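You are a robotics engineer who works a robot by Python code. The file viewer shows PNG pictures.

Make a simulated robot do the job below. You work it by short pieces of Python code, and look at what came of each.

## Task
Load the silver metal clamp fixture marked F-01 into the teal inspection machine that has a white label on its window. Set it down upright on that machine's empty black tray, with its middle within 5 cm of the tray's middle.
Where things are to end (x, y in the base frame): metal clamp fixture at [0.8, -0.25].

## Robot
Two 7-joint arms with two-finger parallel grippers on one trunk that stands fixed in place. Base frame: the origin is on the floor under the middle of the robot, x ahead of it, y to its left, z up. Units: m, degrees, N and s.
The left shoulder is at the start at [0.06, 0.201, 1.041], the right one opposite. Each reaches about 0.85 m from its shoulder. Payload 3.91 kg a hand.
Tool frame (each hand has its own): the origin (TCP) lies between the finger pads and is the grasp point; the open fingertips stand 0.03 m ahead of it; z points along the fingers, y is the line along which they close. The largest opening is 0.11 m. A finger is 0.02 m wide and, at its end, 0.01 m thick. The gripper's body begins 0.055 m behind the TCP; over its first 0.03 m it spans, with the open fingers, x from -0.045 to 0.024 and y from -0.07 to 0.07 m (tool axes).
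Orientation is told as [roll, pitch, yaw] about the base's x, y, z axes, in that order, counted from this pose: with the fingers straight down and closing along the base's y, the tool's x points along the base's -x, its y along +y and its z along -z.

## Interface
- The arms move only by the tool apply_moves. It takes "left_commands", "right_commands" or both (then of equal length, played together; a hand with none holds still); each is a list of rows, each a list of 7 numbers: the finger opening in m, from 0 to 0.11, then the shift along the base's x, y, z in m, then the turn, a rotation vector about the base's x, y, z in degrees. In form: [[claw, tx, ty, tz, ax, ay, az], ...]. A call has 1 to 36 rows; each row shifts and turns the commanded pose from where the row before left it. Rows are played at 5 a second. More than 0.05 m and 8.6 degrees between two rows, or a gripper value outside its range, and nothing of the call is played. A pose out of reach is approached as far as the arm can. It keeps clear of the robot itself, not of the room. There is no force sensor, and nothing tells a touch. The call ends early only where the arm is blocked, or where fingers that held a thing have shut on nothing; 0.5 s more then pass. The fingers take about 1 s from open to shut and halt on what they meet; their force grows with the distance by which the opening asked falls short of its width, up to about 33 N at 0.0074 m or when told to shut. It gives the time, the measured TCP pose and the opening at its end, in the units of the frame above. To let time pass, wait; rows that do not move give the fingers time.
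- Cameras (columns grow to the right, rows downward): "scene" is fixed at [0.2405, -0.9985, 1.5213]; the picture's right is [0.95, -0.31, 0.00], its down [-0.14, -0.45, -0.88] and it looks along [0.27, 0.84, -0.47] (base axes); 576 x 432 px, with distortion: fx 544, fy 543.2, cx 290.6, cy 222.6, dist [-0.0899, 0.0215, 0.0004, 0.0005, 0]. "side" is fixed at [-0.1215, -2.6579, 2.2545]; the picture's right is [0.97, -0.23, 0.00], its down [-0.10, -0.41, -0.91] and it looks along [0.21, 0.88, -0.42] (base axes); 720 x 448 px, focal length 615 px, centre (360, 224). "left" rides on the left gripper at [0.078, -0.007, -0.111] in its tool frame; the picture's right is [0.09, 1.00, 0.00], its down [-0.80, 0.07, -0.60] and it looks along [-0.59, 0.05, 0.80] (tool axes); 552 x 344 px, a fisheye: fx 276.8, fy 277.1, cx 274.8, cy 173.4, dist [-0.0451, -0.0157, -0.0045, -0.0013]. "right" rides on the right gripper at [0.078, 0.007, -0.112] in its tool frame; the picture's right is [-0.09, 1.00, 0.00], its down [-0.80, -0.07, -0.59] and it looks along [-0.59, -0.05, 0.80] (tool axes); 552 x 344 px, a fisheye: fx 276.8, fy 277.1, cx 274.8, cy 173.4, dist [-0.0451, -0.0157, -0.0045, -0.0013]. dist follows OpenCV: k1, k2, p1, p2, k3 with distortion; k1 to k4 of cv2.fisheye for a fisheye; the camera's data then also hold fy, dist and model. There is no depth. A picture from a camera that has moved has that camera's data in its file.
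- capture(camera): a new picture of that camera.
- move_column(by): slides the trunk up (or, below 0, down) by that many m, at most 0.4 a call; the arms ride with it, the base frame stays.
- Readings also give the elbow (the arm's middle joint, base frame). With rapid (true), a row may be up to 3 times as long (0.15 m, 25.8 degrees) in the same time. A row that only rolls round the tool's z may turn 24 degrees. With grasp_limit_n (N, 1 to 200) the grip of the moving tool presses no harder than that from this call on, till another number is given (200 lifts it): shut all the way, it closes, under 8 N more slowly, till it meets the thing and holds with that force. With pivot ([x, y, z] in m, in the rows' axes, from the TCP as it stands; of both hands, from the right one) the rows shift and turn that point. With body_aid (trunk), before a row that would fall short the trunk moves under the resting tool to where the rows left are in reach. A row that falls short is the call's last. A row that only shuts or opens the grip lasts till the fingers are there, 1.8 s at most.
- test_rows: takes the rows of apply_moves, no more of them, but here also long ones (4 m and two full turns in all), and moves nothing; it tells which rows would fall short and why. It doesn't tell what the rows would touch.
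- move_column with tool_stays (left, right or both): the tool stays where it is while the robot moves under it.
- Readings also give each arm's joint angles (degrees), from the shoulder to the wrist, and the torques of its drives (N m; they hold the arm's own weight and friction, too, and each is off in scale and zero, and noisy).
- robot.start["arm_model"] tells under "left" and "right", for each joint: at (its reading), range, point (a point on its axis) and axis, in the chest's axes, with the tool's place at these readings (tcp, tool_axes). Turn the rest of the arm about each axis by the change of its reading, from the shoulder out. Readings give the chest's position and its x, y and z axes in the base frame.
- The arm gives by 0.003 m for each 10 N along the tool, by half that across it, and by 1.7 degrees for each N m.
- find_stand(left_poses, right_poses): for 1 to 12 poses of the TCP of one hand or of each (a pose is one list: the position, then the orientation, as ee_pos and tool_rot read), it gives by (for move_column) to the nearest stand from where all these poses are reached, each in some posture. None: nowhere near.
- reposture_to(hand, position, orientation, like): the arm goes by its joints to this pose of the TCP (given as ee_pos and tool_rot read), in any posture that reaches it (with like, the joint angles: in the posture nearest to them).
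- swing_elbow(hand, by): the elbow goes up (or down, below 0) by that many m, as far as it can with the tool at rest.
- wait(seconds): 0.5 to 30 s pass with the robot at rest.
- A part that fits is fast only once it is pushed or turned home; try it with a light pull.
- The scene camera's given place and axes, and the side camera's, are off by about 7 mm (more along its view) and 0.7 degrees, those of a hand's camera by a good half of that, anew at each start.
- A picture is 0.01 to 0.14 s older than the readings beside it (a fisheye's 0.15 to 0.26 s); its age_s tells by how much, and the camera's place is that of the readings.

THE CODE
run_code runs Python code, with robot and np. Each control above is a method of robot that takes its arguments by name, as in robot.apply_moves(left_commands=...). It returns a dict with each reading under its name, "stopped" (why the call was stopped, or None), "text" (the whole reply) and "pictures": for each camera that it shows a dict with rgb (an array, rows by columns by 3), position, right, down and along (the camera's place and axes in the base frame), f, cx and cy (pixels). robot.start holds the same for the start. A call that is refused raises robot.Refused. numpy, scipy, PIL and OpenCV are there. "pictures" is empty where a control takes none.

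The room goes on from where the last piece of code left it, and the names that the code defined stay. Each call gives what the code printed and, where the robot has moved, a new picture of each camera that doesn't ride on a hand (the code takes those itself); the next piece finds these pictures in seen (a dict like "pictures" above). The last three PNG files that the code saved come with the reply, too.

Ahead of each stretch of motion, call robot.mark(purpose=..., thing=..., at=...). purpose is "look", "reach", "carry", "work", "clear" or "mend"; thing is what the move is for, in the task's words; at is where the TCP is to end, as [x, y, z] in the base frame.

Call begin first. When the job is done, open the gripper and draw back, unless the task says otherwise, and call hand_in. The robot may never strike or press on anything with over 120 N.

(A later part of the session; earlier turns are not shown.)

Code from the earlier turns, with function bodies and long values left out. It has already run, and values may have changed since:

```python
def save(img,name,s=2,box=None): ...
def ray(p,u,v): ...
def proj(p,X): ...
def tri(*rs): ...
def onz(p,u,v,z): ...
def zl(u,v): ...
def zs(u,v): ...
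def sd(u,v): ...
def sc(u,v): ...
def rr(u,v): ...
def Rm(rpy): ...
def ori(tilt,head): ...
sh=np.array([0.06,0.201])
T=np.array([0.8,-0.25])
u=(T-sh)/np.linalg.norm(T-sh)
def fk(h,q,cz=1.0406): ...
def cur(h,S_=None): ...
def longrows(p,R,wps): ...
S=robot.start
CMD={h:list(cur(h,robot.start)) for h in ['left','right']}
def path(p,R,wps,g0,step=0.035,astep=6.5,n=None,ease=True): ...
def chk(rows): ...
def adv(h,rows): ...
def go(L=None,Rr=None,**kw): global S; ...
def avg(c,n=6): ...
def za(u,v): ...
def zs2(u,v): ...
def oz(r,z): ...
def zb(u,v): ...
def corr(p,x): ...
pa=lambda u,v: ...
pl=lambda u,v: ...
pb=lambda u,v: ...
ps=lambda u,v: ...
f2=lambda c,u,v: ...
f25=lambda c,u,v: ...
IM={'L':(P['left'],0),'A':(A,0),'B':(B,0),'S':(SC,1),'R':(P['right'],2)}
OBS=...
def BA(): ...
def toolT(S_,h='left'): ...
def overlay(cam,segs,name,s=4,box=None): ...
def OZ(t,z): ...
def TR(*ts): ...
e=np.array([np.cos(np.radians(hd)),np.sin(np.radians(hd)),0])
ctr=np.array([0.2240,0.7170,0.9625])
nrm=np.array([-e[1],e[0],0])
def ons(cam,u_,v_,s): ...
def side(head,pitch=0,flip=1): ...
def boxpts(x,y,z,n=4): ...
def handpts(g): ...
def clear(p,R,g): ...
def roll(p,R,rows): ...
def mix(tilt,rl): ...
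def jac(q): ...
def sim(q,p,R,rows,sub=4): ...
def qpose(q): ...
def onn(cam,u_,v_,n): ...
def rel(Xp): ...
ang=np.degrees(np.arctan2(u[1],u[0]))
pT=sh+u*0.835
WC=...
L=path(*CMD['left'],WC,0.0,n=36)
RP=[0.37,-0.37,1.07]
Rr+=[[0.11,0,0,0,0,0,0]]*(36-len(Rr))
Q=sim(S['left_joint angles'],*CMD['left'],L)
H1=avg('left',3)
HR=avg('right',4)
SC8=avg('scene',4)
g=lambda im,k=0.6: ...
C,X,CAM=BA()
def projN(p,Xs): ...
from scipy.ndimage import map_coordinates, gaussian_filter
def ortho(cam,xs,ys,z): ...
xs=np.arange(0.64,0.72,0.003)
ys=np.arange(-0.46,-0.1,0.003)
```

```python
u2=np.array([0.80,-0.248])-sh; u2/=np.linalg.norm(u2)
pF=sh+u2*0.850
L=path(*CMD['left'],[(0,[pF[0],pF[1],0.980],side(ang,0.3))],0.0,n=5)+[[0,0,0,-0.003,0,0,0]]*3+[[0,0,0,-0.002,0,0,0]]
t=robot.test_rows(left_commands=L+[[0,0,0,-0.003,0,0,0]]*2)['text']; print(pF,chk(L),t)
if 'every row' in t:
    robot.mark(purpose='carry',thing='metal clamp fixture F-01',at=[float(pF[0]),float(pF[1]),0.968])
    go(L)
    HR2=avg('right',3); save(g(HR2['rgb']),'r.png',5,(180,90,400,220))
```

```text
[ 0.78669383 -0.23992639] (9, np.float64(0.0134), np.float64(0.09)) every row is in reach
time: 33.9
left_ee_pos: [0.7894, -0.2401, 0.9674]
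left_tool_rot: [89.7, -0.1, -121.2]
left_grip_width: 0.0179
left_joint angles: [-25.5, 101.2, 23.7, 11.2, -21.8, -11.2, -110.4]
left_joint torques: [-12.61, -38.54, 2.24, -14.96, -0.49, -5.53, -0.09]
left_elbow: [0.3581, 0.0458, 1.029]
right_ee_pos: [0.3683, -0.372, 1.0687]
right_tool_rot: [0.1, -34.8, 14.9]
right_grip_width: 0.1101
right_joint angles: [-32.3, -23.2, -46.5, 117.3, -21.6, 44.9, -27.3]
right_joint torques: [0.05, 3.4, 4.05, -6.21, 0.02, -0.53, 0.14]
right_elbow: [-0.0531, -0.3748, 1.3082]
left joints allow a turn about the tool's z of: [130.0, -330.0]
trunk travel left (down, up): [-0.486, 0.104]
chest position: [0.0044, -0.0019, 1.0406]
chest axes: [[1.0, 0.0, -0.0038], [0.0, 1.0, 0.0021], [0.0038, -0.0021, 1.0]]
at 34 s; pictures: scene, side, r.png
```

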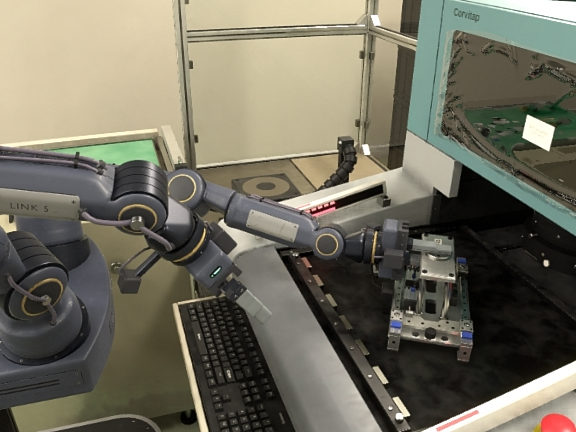

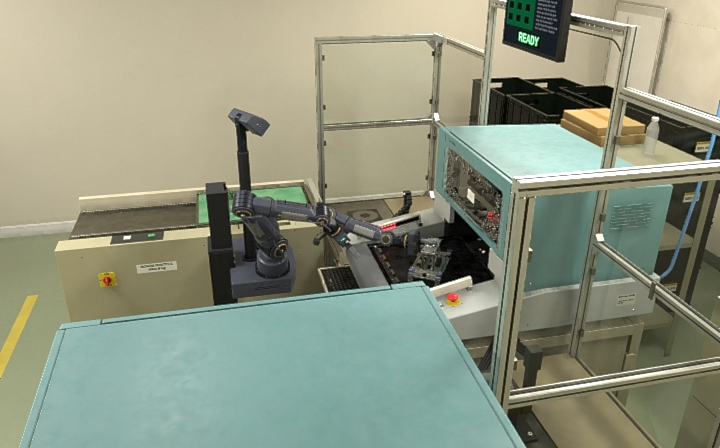

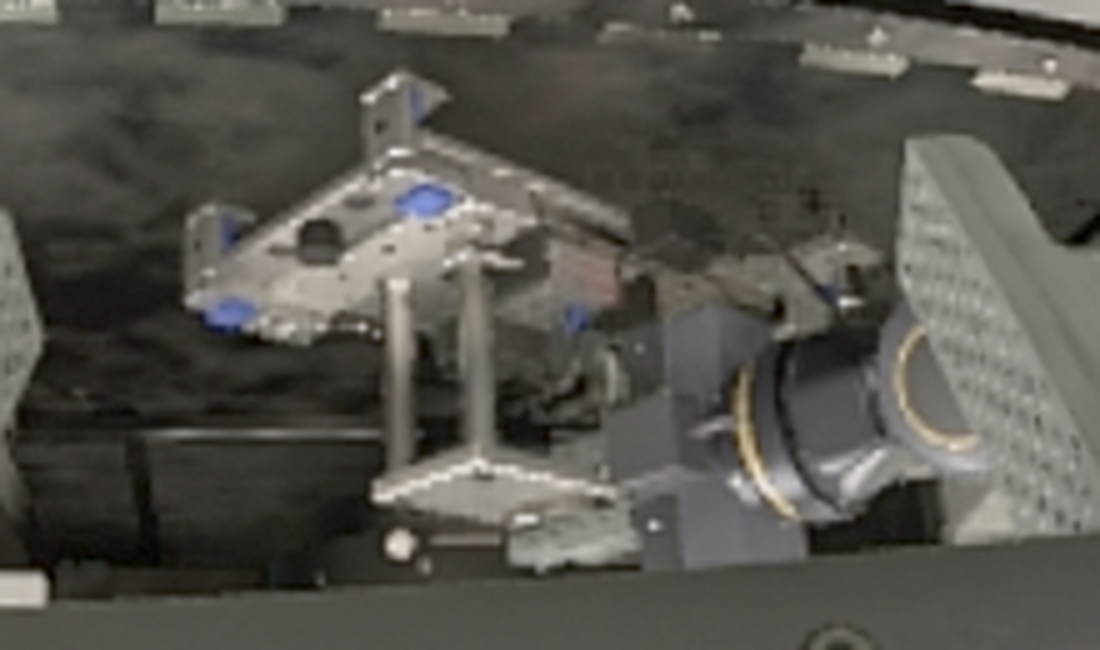

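```python
robot.mark(purpose='carry',thing='metal clamp fixture F-01',at=[float(pF[0]),float(pF[1]),0.964])
for i in range(4):
    dzs=0.003 if S['left_joint torques'][5]<-4.2 else 0.0015
    rows=[[0,0,0,-dzs,0,0,0]]
    S=robot.apply_moves(left_commands=rows); adv('left',rows)
    print(CMD['left'][0].round(4),S['left_ee_pos'],S['left_tool_rot'],S['left_joint torques'],S['left_joint angles'],S['stopped'])
    if S['left_joint torques'][5]>-2.8 or S['stopped']: break
```

```text
[ 0.7867 -0.2399  0.966 ] [0.7863, -0.2396, 0.9654] [89.9, -0.1, -121.3] [-11.93, -36.12, 2.55, -14.14, -0.52, -5.08, 0.0] [-25.0, 100.5, 23.7, 13.5, -20.5, -12.7, -112.0] None
[ 0.7867 -0.2399  0.963 ] [0.7862, -0.2398, 0.9653] [90.0, -0.1, -121.3] [-11.11, -33.73, 1.87, -11.88, -0.24, -4.5, -0.12] [-25.1, 100.9, 23.7, 12.8, -21.1, -12.6, -111.3] None
[ 0.7867 -0.2399  0.96  ] [0.7867, -0.2398, 0.9653] [90.0, -0.1, -121.3] [-8.22, -31.15, 1.73, -9.88, -0.47, -3.71, 0.2] [-25.3, 101.6, 23.6, 11.2, -22.7, -11.8, -109.5] None
[ 0.7867 -0.2399  0.9585] [0.7867, -0.2395, 0.9653] [90.0, 0.0, -121.2] [-6.42, -26.61, 1.11, -9.32, 0.05, -2.67, -0.15] [-25.2, 101.4, 23.6, 11.5, -22.2, -12.0, -110.1] None
at 36 s; pictures: scene, side
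```

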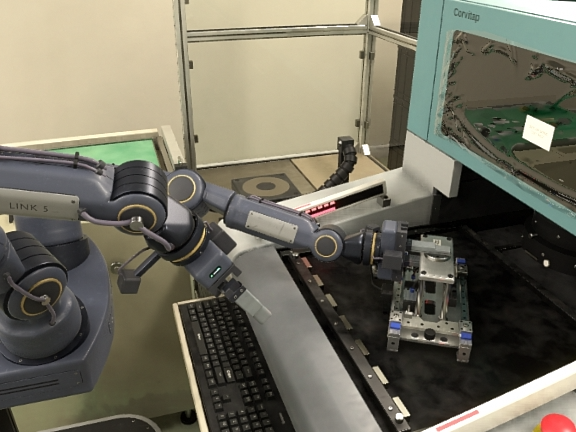

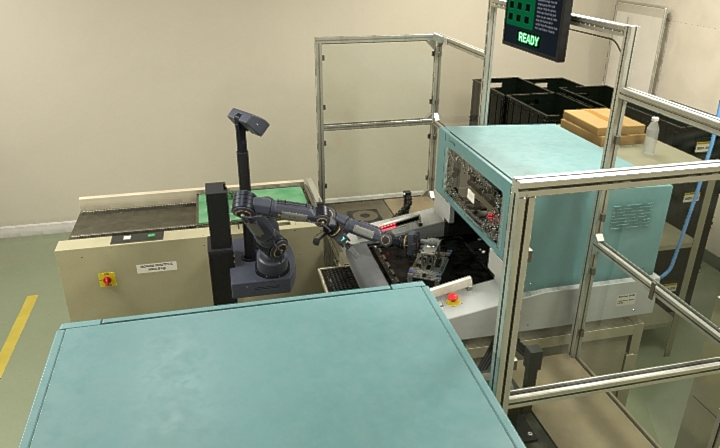

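```python
OUT=np.r_[sh+u2*0.62,1.09]
robot.mark(purpose='clear',thing='metal clamp fixture F-01',at=[float(x) for x in OUT])
go([[0.042,0,0,0,0,0,0],[0.042,0,0,0.003,0,0,0]])
H3=avg('left',3); save(g(H3['rgb'],0.8),'l.png',2.5)
```

```text
time: 37.9
left_ee_pos: [0.786, -0.2393, 0.9625]
left_tool_rot: [90.0, 0.0, -121.2]
left_grip_width: 0.042
left_joint angles: [-25.4, 102.0, 23.4, 10.7, -23.0, -11.7, -109.0]
left_joint torques: [-6.75, -20.97, 1.08, -5.6, -0.1, -1.08, -0.02]
left_elbow: [0.3575, 0.0451, 1.023]
right_ee_pos: [0.3666, -0.3701, 1.07]
right_tool_rot: [0.1, -34.9, 14.9]
right_grip_width: 0.1101
right_joint angles: [-32.6, -22.9, -47.0, 117.1, -21.4, 44.8, -27.6]
right_joint torques: [0.07, 3.8, 4.76, -5.85, -0.01, -0.47, 0.19]
right_elbow: [-0.052, -0.3775, 1.3091]
left joints allow a turn about the tool's z of: [110.0, -310.0]
trunk travel left (down, up): [-0.486, 0.104]
chest position: [0.0027, -0.0018, 1.0414]
chest axes: [[1.0, 0.0, -0.0018], [0.0, 1.0, 0.0015], [0.0018, -0.0015, 1.0]]
at 38 s; pictures: scene, side, l.png
```

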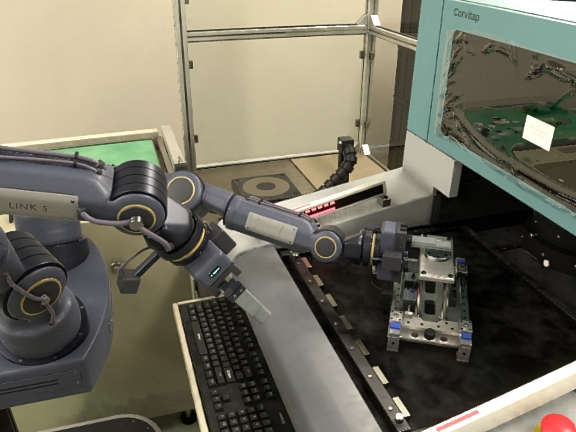

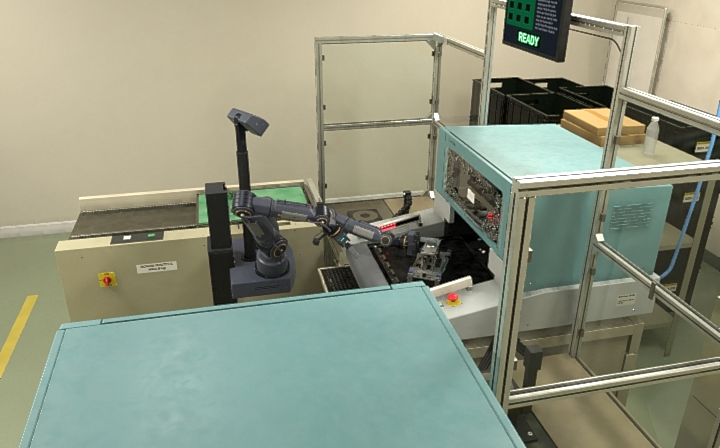

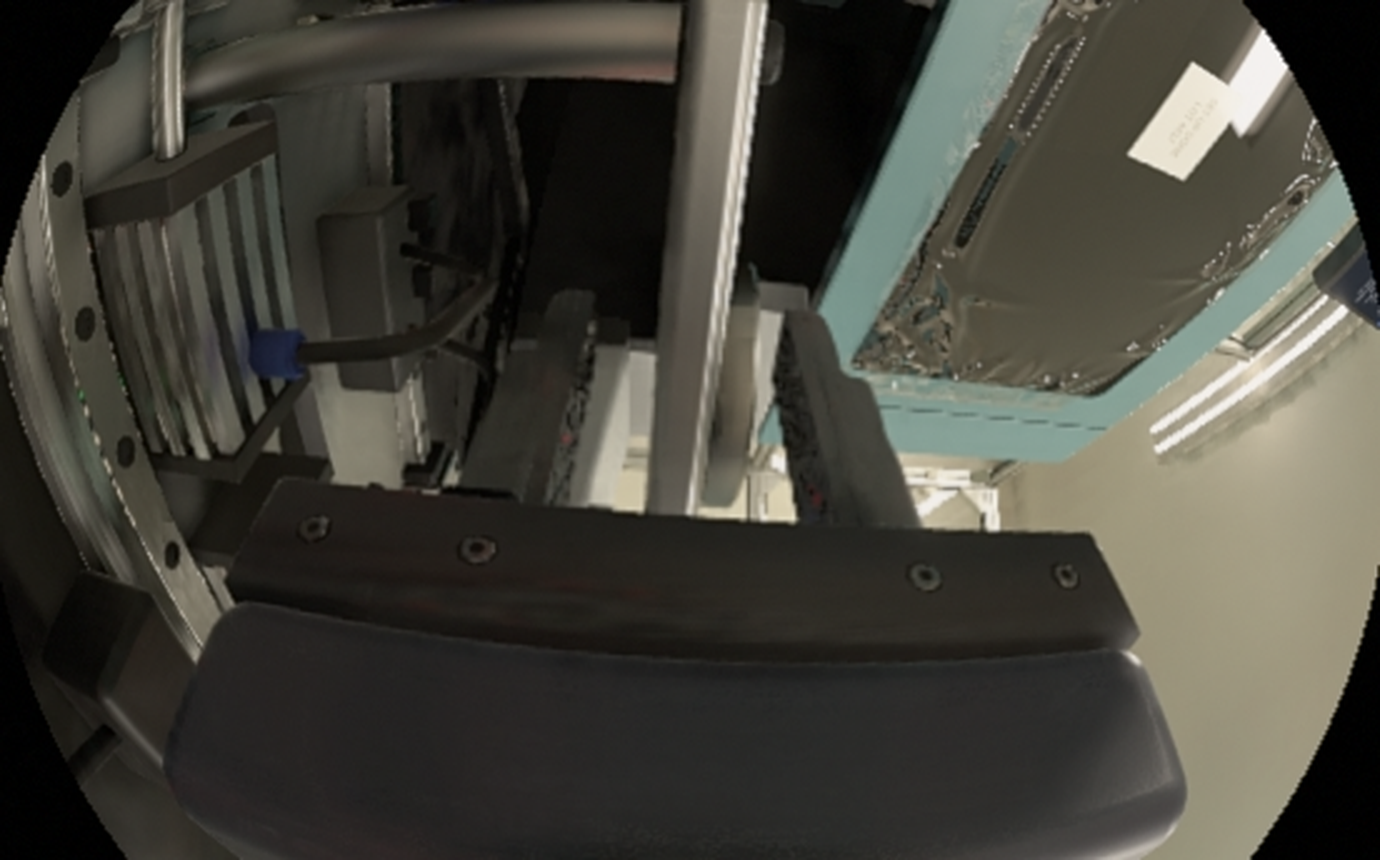

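```python
dz_=np.array([np.cos(np.radians(ang)),np.sin(np.radians(ang)),0])
steps=[(0.004,0.001,.042),(0.009,0.001,.042),(0.015,0.001,.042),(0.021,0,.042),(0.026,0,.042),(0.028,0.008,.042),(0.028,0.02,.05),(0.028,0.026,.06),(0.028,0.026,.07),(0.028,0.022,.08),(0.028,0.015,.09),(0.026,0.008,.1),(0.018,0.003,.11),(0.008,0.001,.11)]
L=[[gw]+[float(x) for x in -a*dz_+[0,0,b]]+[0,0,0] for a,b,gw in steps]
end=roll(*CMD['left'],L)[-1][0]
t=robot.test_rows(left_commands=L)['text']; print(end,chk(L),t)
if 'every row' in t:
    robot.mark(purpose='clear',thing='metal clamp fixture F-01',at=[float(x) for x in end])
    go(L)
    HR3=avg('right',3); SC9=avg('scene',3); save(g(HR3['rgb']),'r.png',5,(180,90,400,220)); save(g(SC9['rgb']),'s.png',6,(350,210,510,380))
```

```text
[ 0.53479075 -0.08640167  1.0935    ] (14, np.float64(0.0382), np.float64(0.0)) every row is in reach
time: 41.8
left_ee_pos: [0.5359, -0.0869, 1.0929]
left_tool_rot: [90.3, 0.0, -121.5]
left_grip_width: 0.1099
left_joint angles: [-6.2, 43.7, 32.7, 114.4, 5.8, -54.4, -132.1]
left_joint torques: [-5.01, -11.39, 4.09, -4.32, -0.77, -0.91, -0.04]
left_elbow: [0.2932, 0.2618, 1.2818]
right_ee_pos: [0.3667, -0.3698, 1.0702]
right_tool_rot: [0.1, -34.9, 14.9]
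right_grip_width: 0.1101
right_joint angles: [-33.7, -23.1, -47.9, 117.1, -22.0, 44.7, -27.1]
right_joint torques: [-0.22, 3.19, 4.7, -5.84, -0.01, -0.5, 0.13]
right_elbow: [-0.0533, -0.3769, 1.3077]
left joints allow a turn about the tool's z of: [160.0, -360.0]
trunk travel left (down, up): [-0.486, 0.104]
chest position: [0.0012, -0.0009, 1.0427]
chest axes: [[1.0, 0.0, -0.0013], [0.0, 1.0, 0.0009], [0.0013, -0.0009, 1.0]]
at 42 s; pictures: scene, side, r.png, s.png
```

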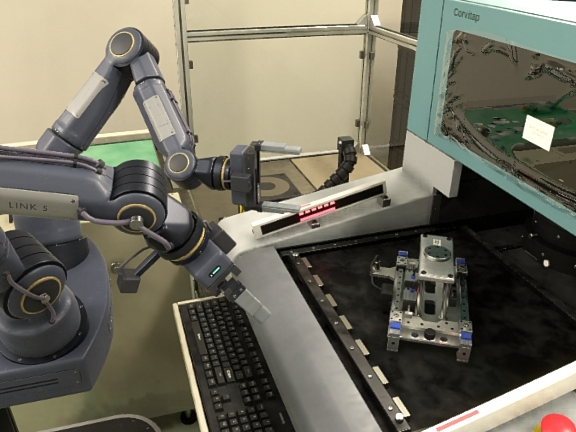

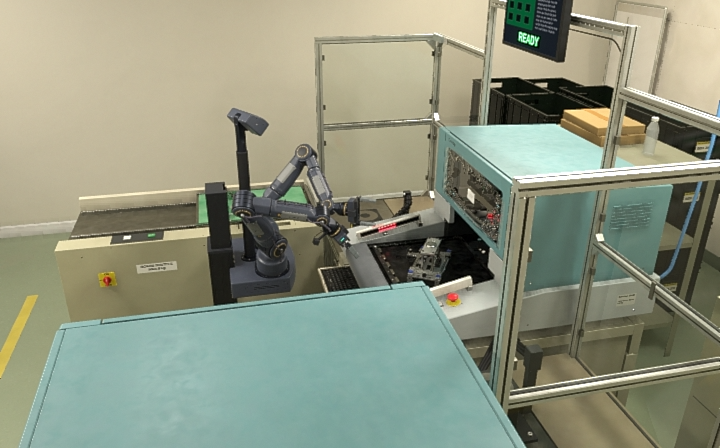

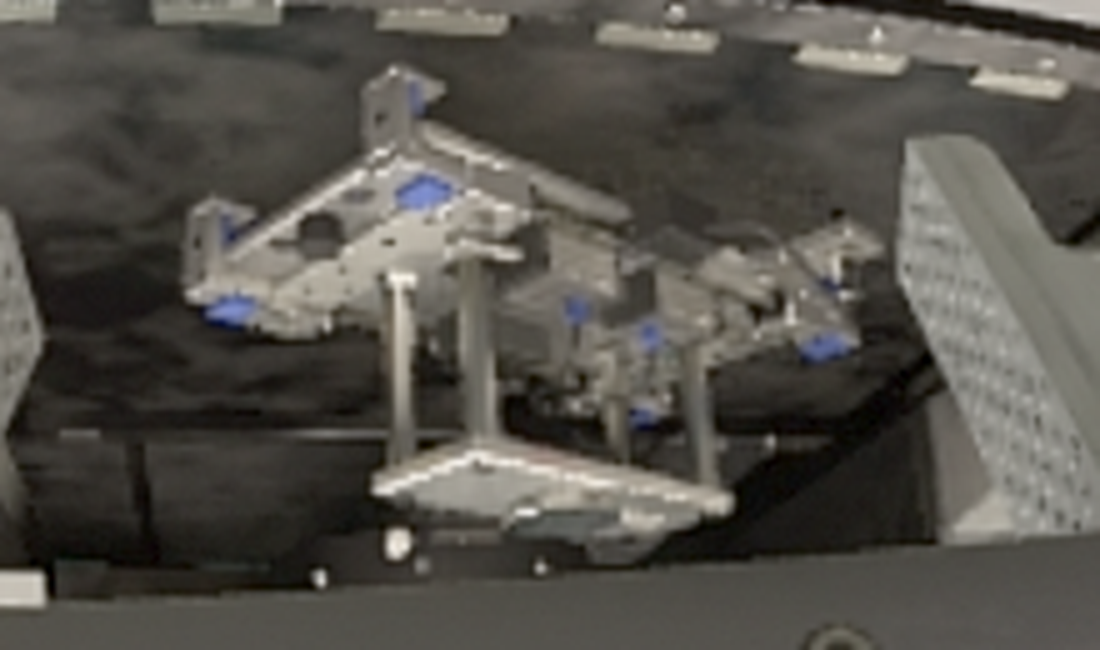

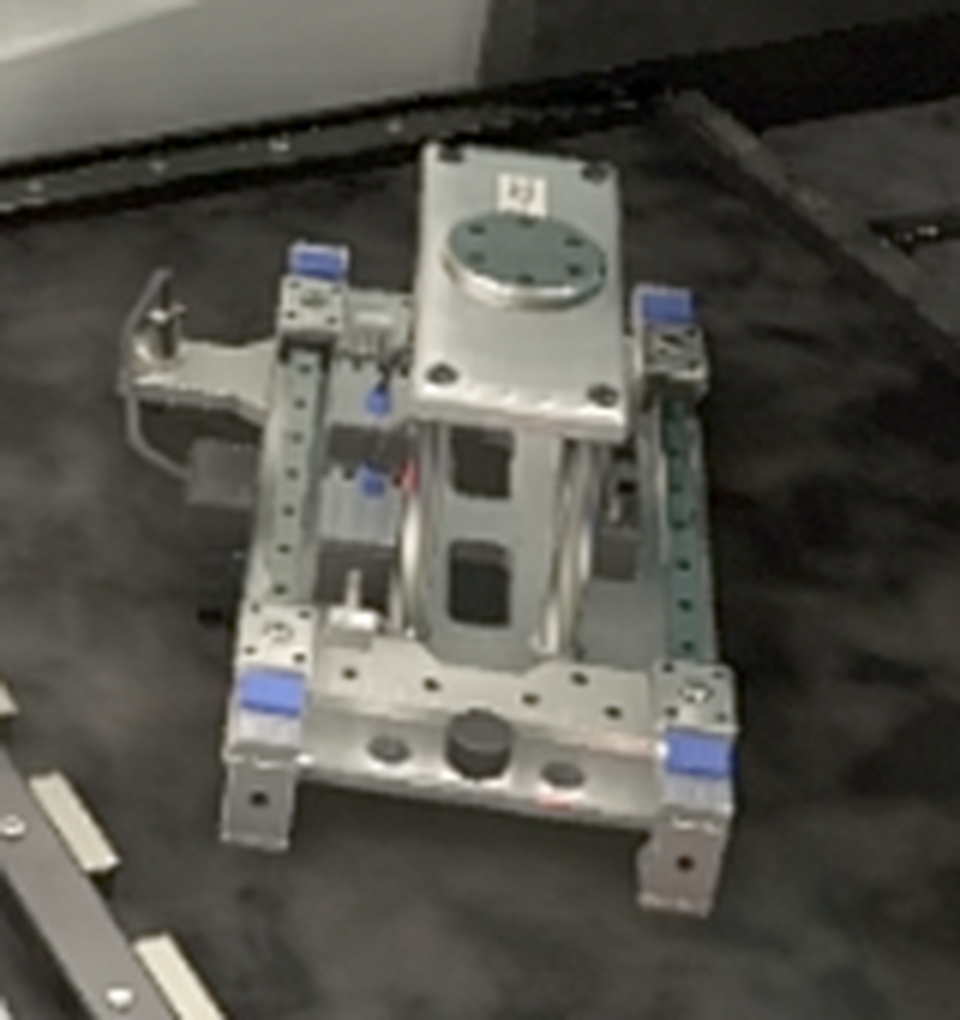

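```python
c1=corr(HR3,C[2]);c2=corr(SC9,C[1]);pts=[]
for a,b in [((423,191),(272,690)),((230,310),(698,750)),((825,348),(318,263)),((643,416),(667,307))]:
    r=tri(ray(c1,180+a[0]/5-.5,90+a[1]/5-.5),ray(c2,350+b[0]/6-.5,210+b[1]/6-.5)); print(r); pts.append(r[0])
m=np.mean(pts,0); print(m,np.linalg.norm(m[:2]-T),'with tab',np.linalg.norm(m[:2]-0.027*u-T))
```

```text
(array([ 0.6788, -0.3159,  0.8864]), [0.0, 0.0])
(array([ 0.7859, -0.383 ,  0.8893]), [0.0004, 0.0004])
(array([ 0.8121, -0.0954,  0.8881]), [0.0012, 0.0012])
(array([ 0.9251, -0.1553,  0.8852]), [0.0024, 0.0024])
[ 0.800475 -0.2374    0.88725 ] 0.01260895019420726 with tab 0.03493105371585007
at 42 s; pictures: none, as the robot has not moved
```

Request:
hand_in()

```text
Handed in.
```

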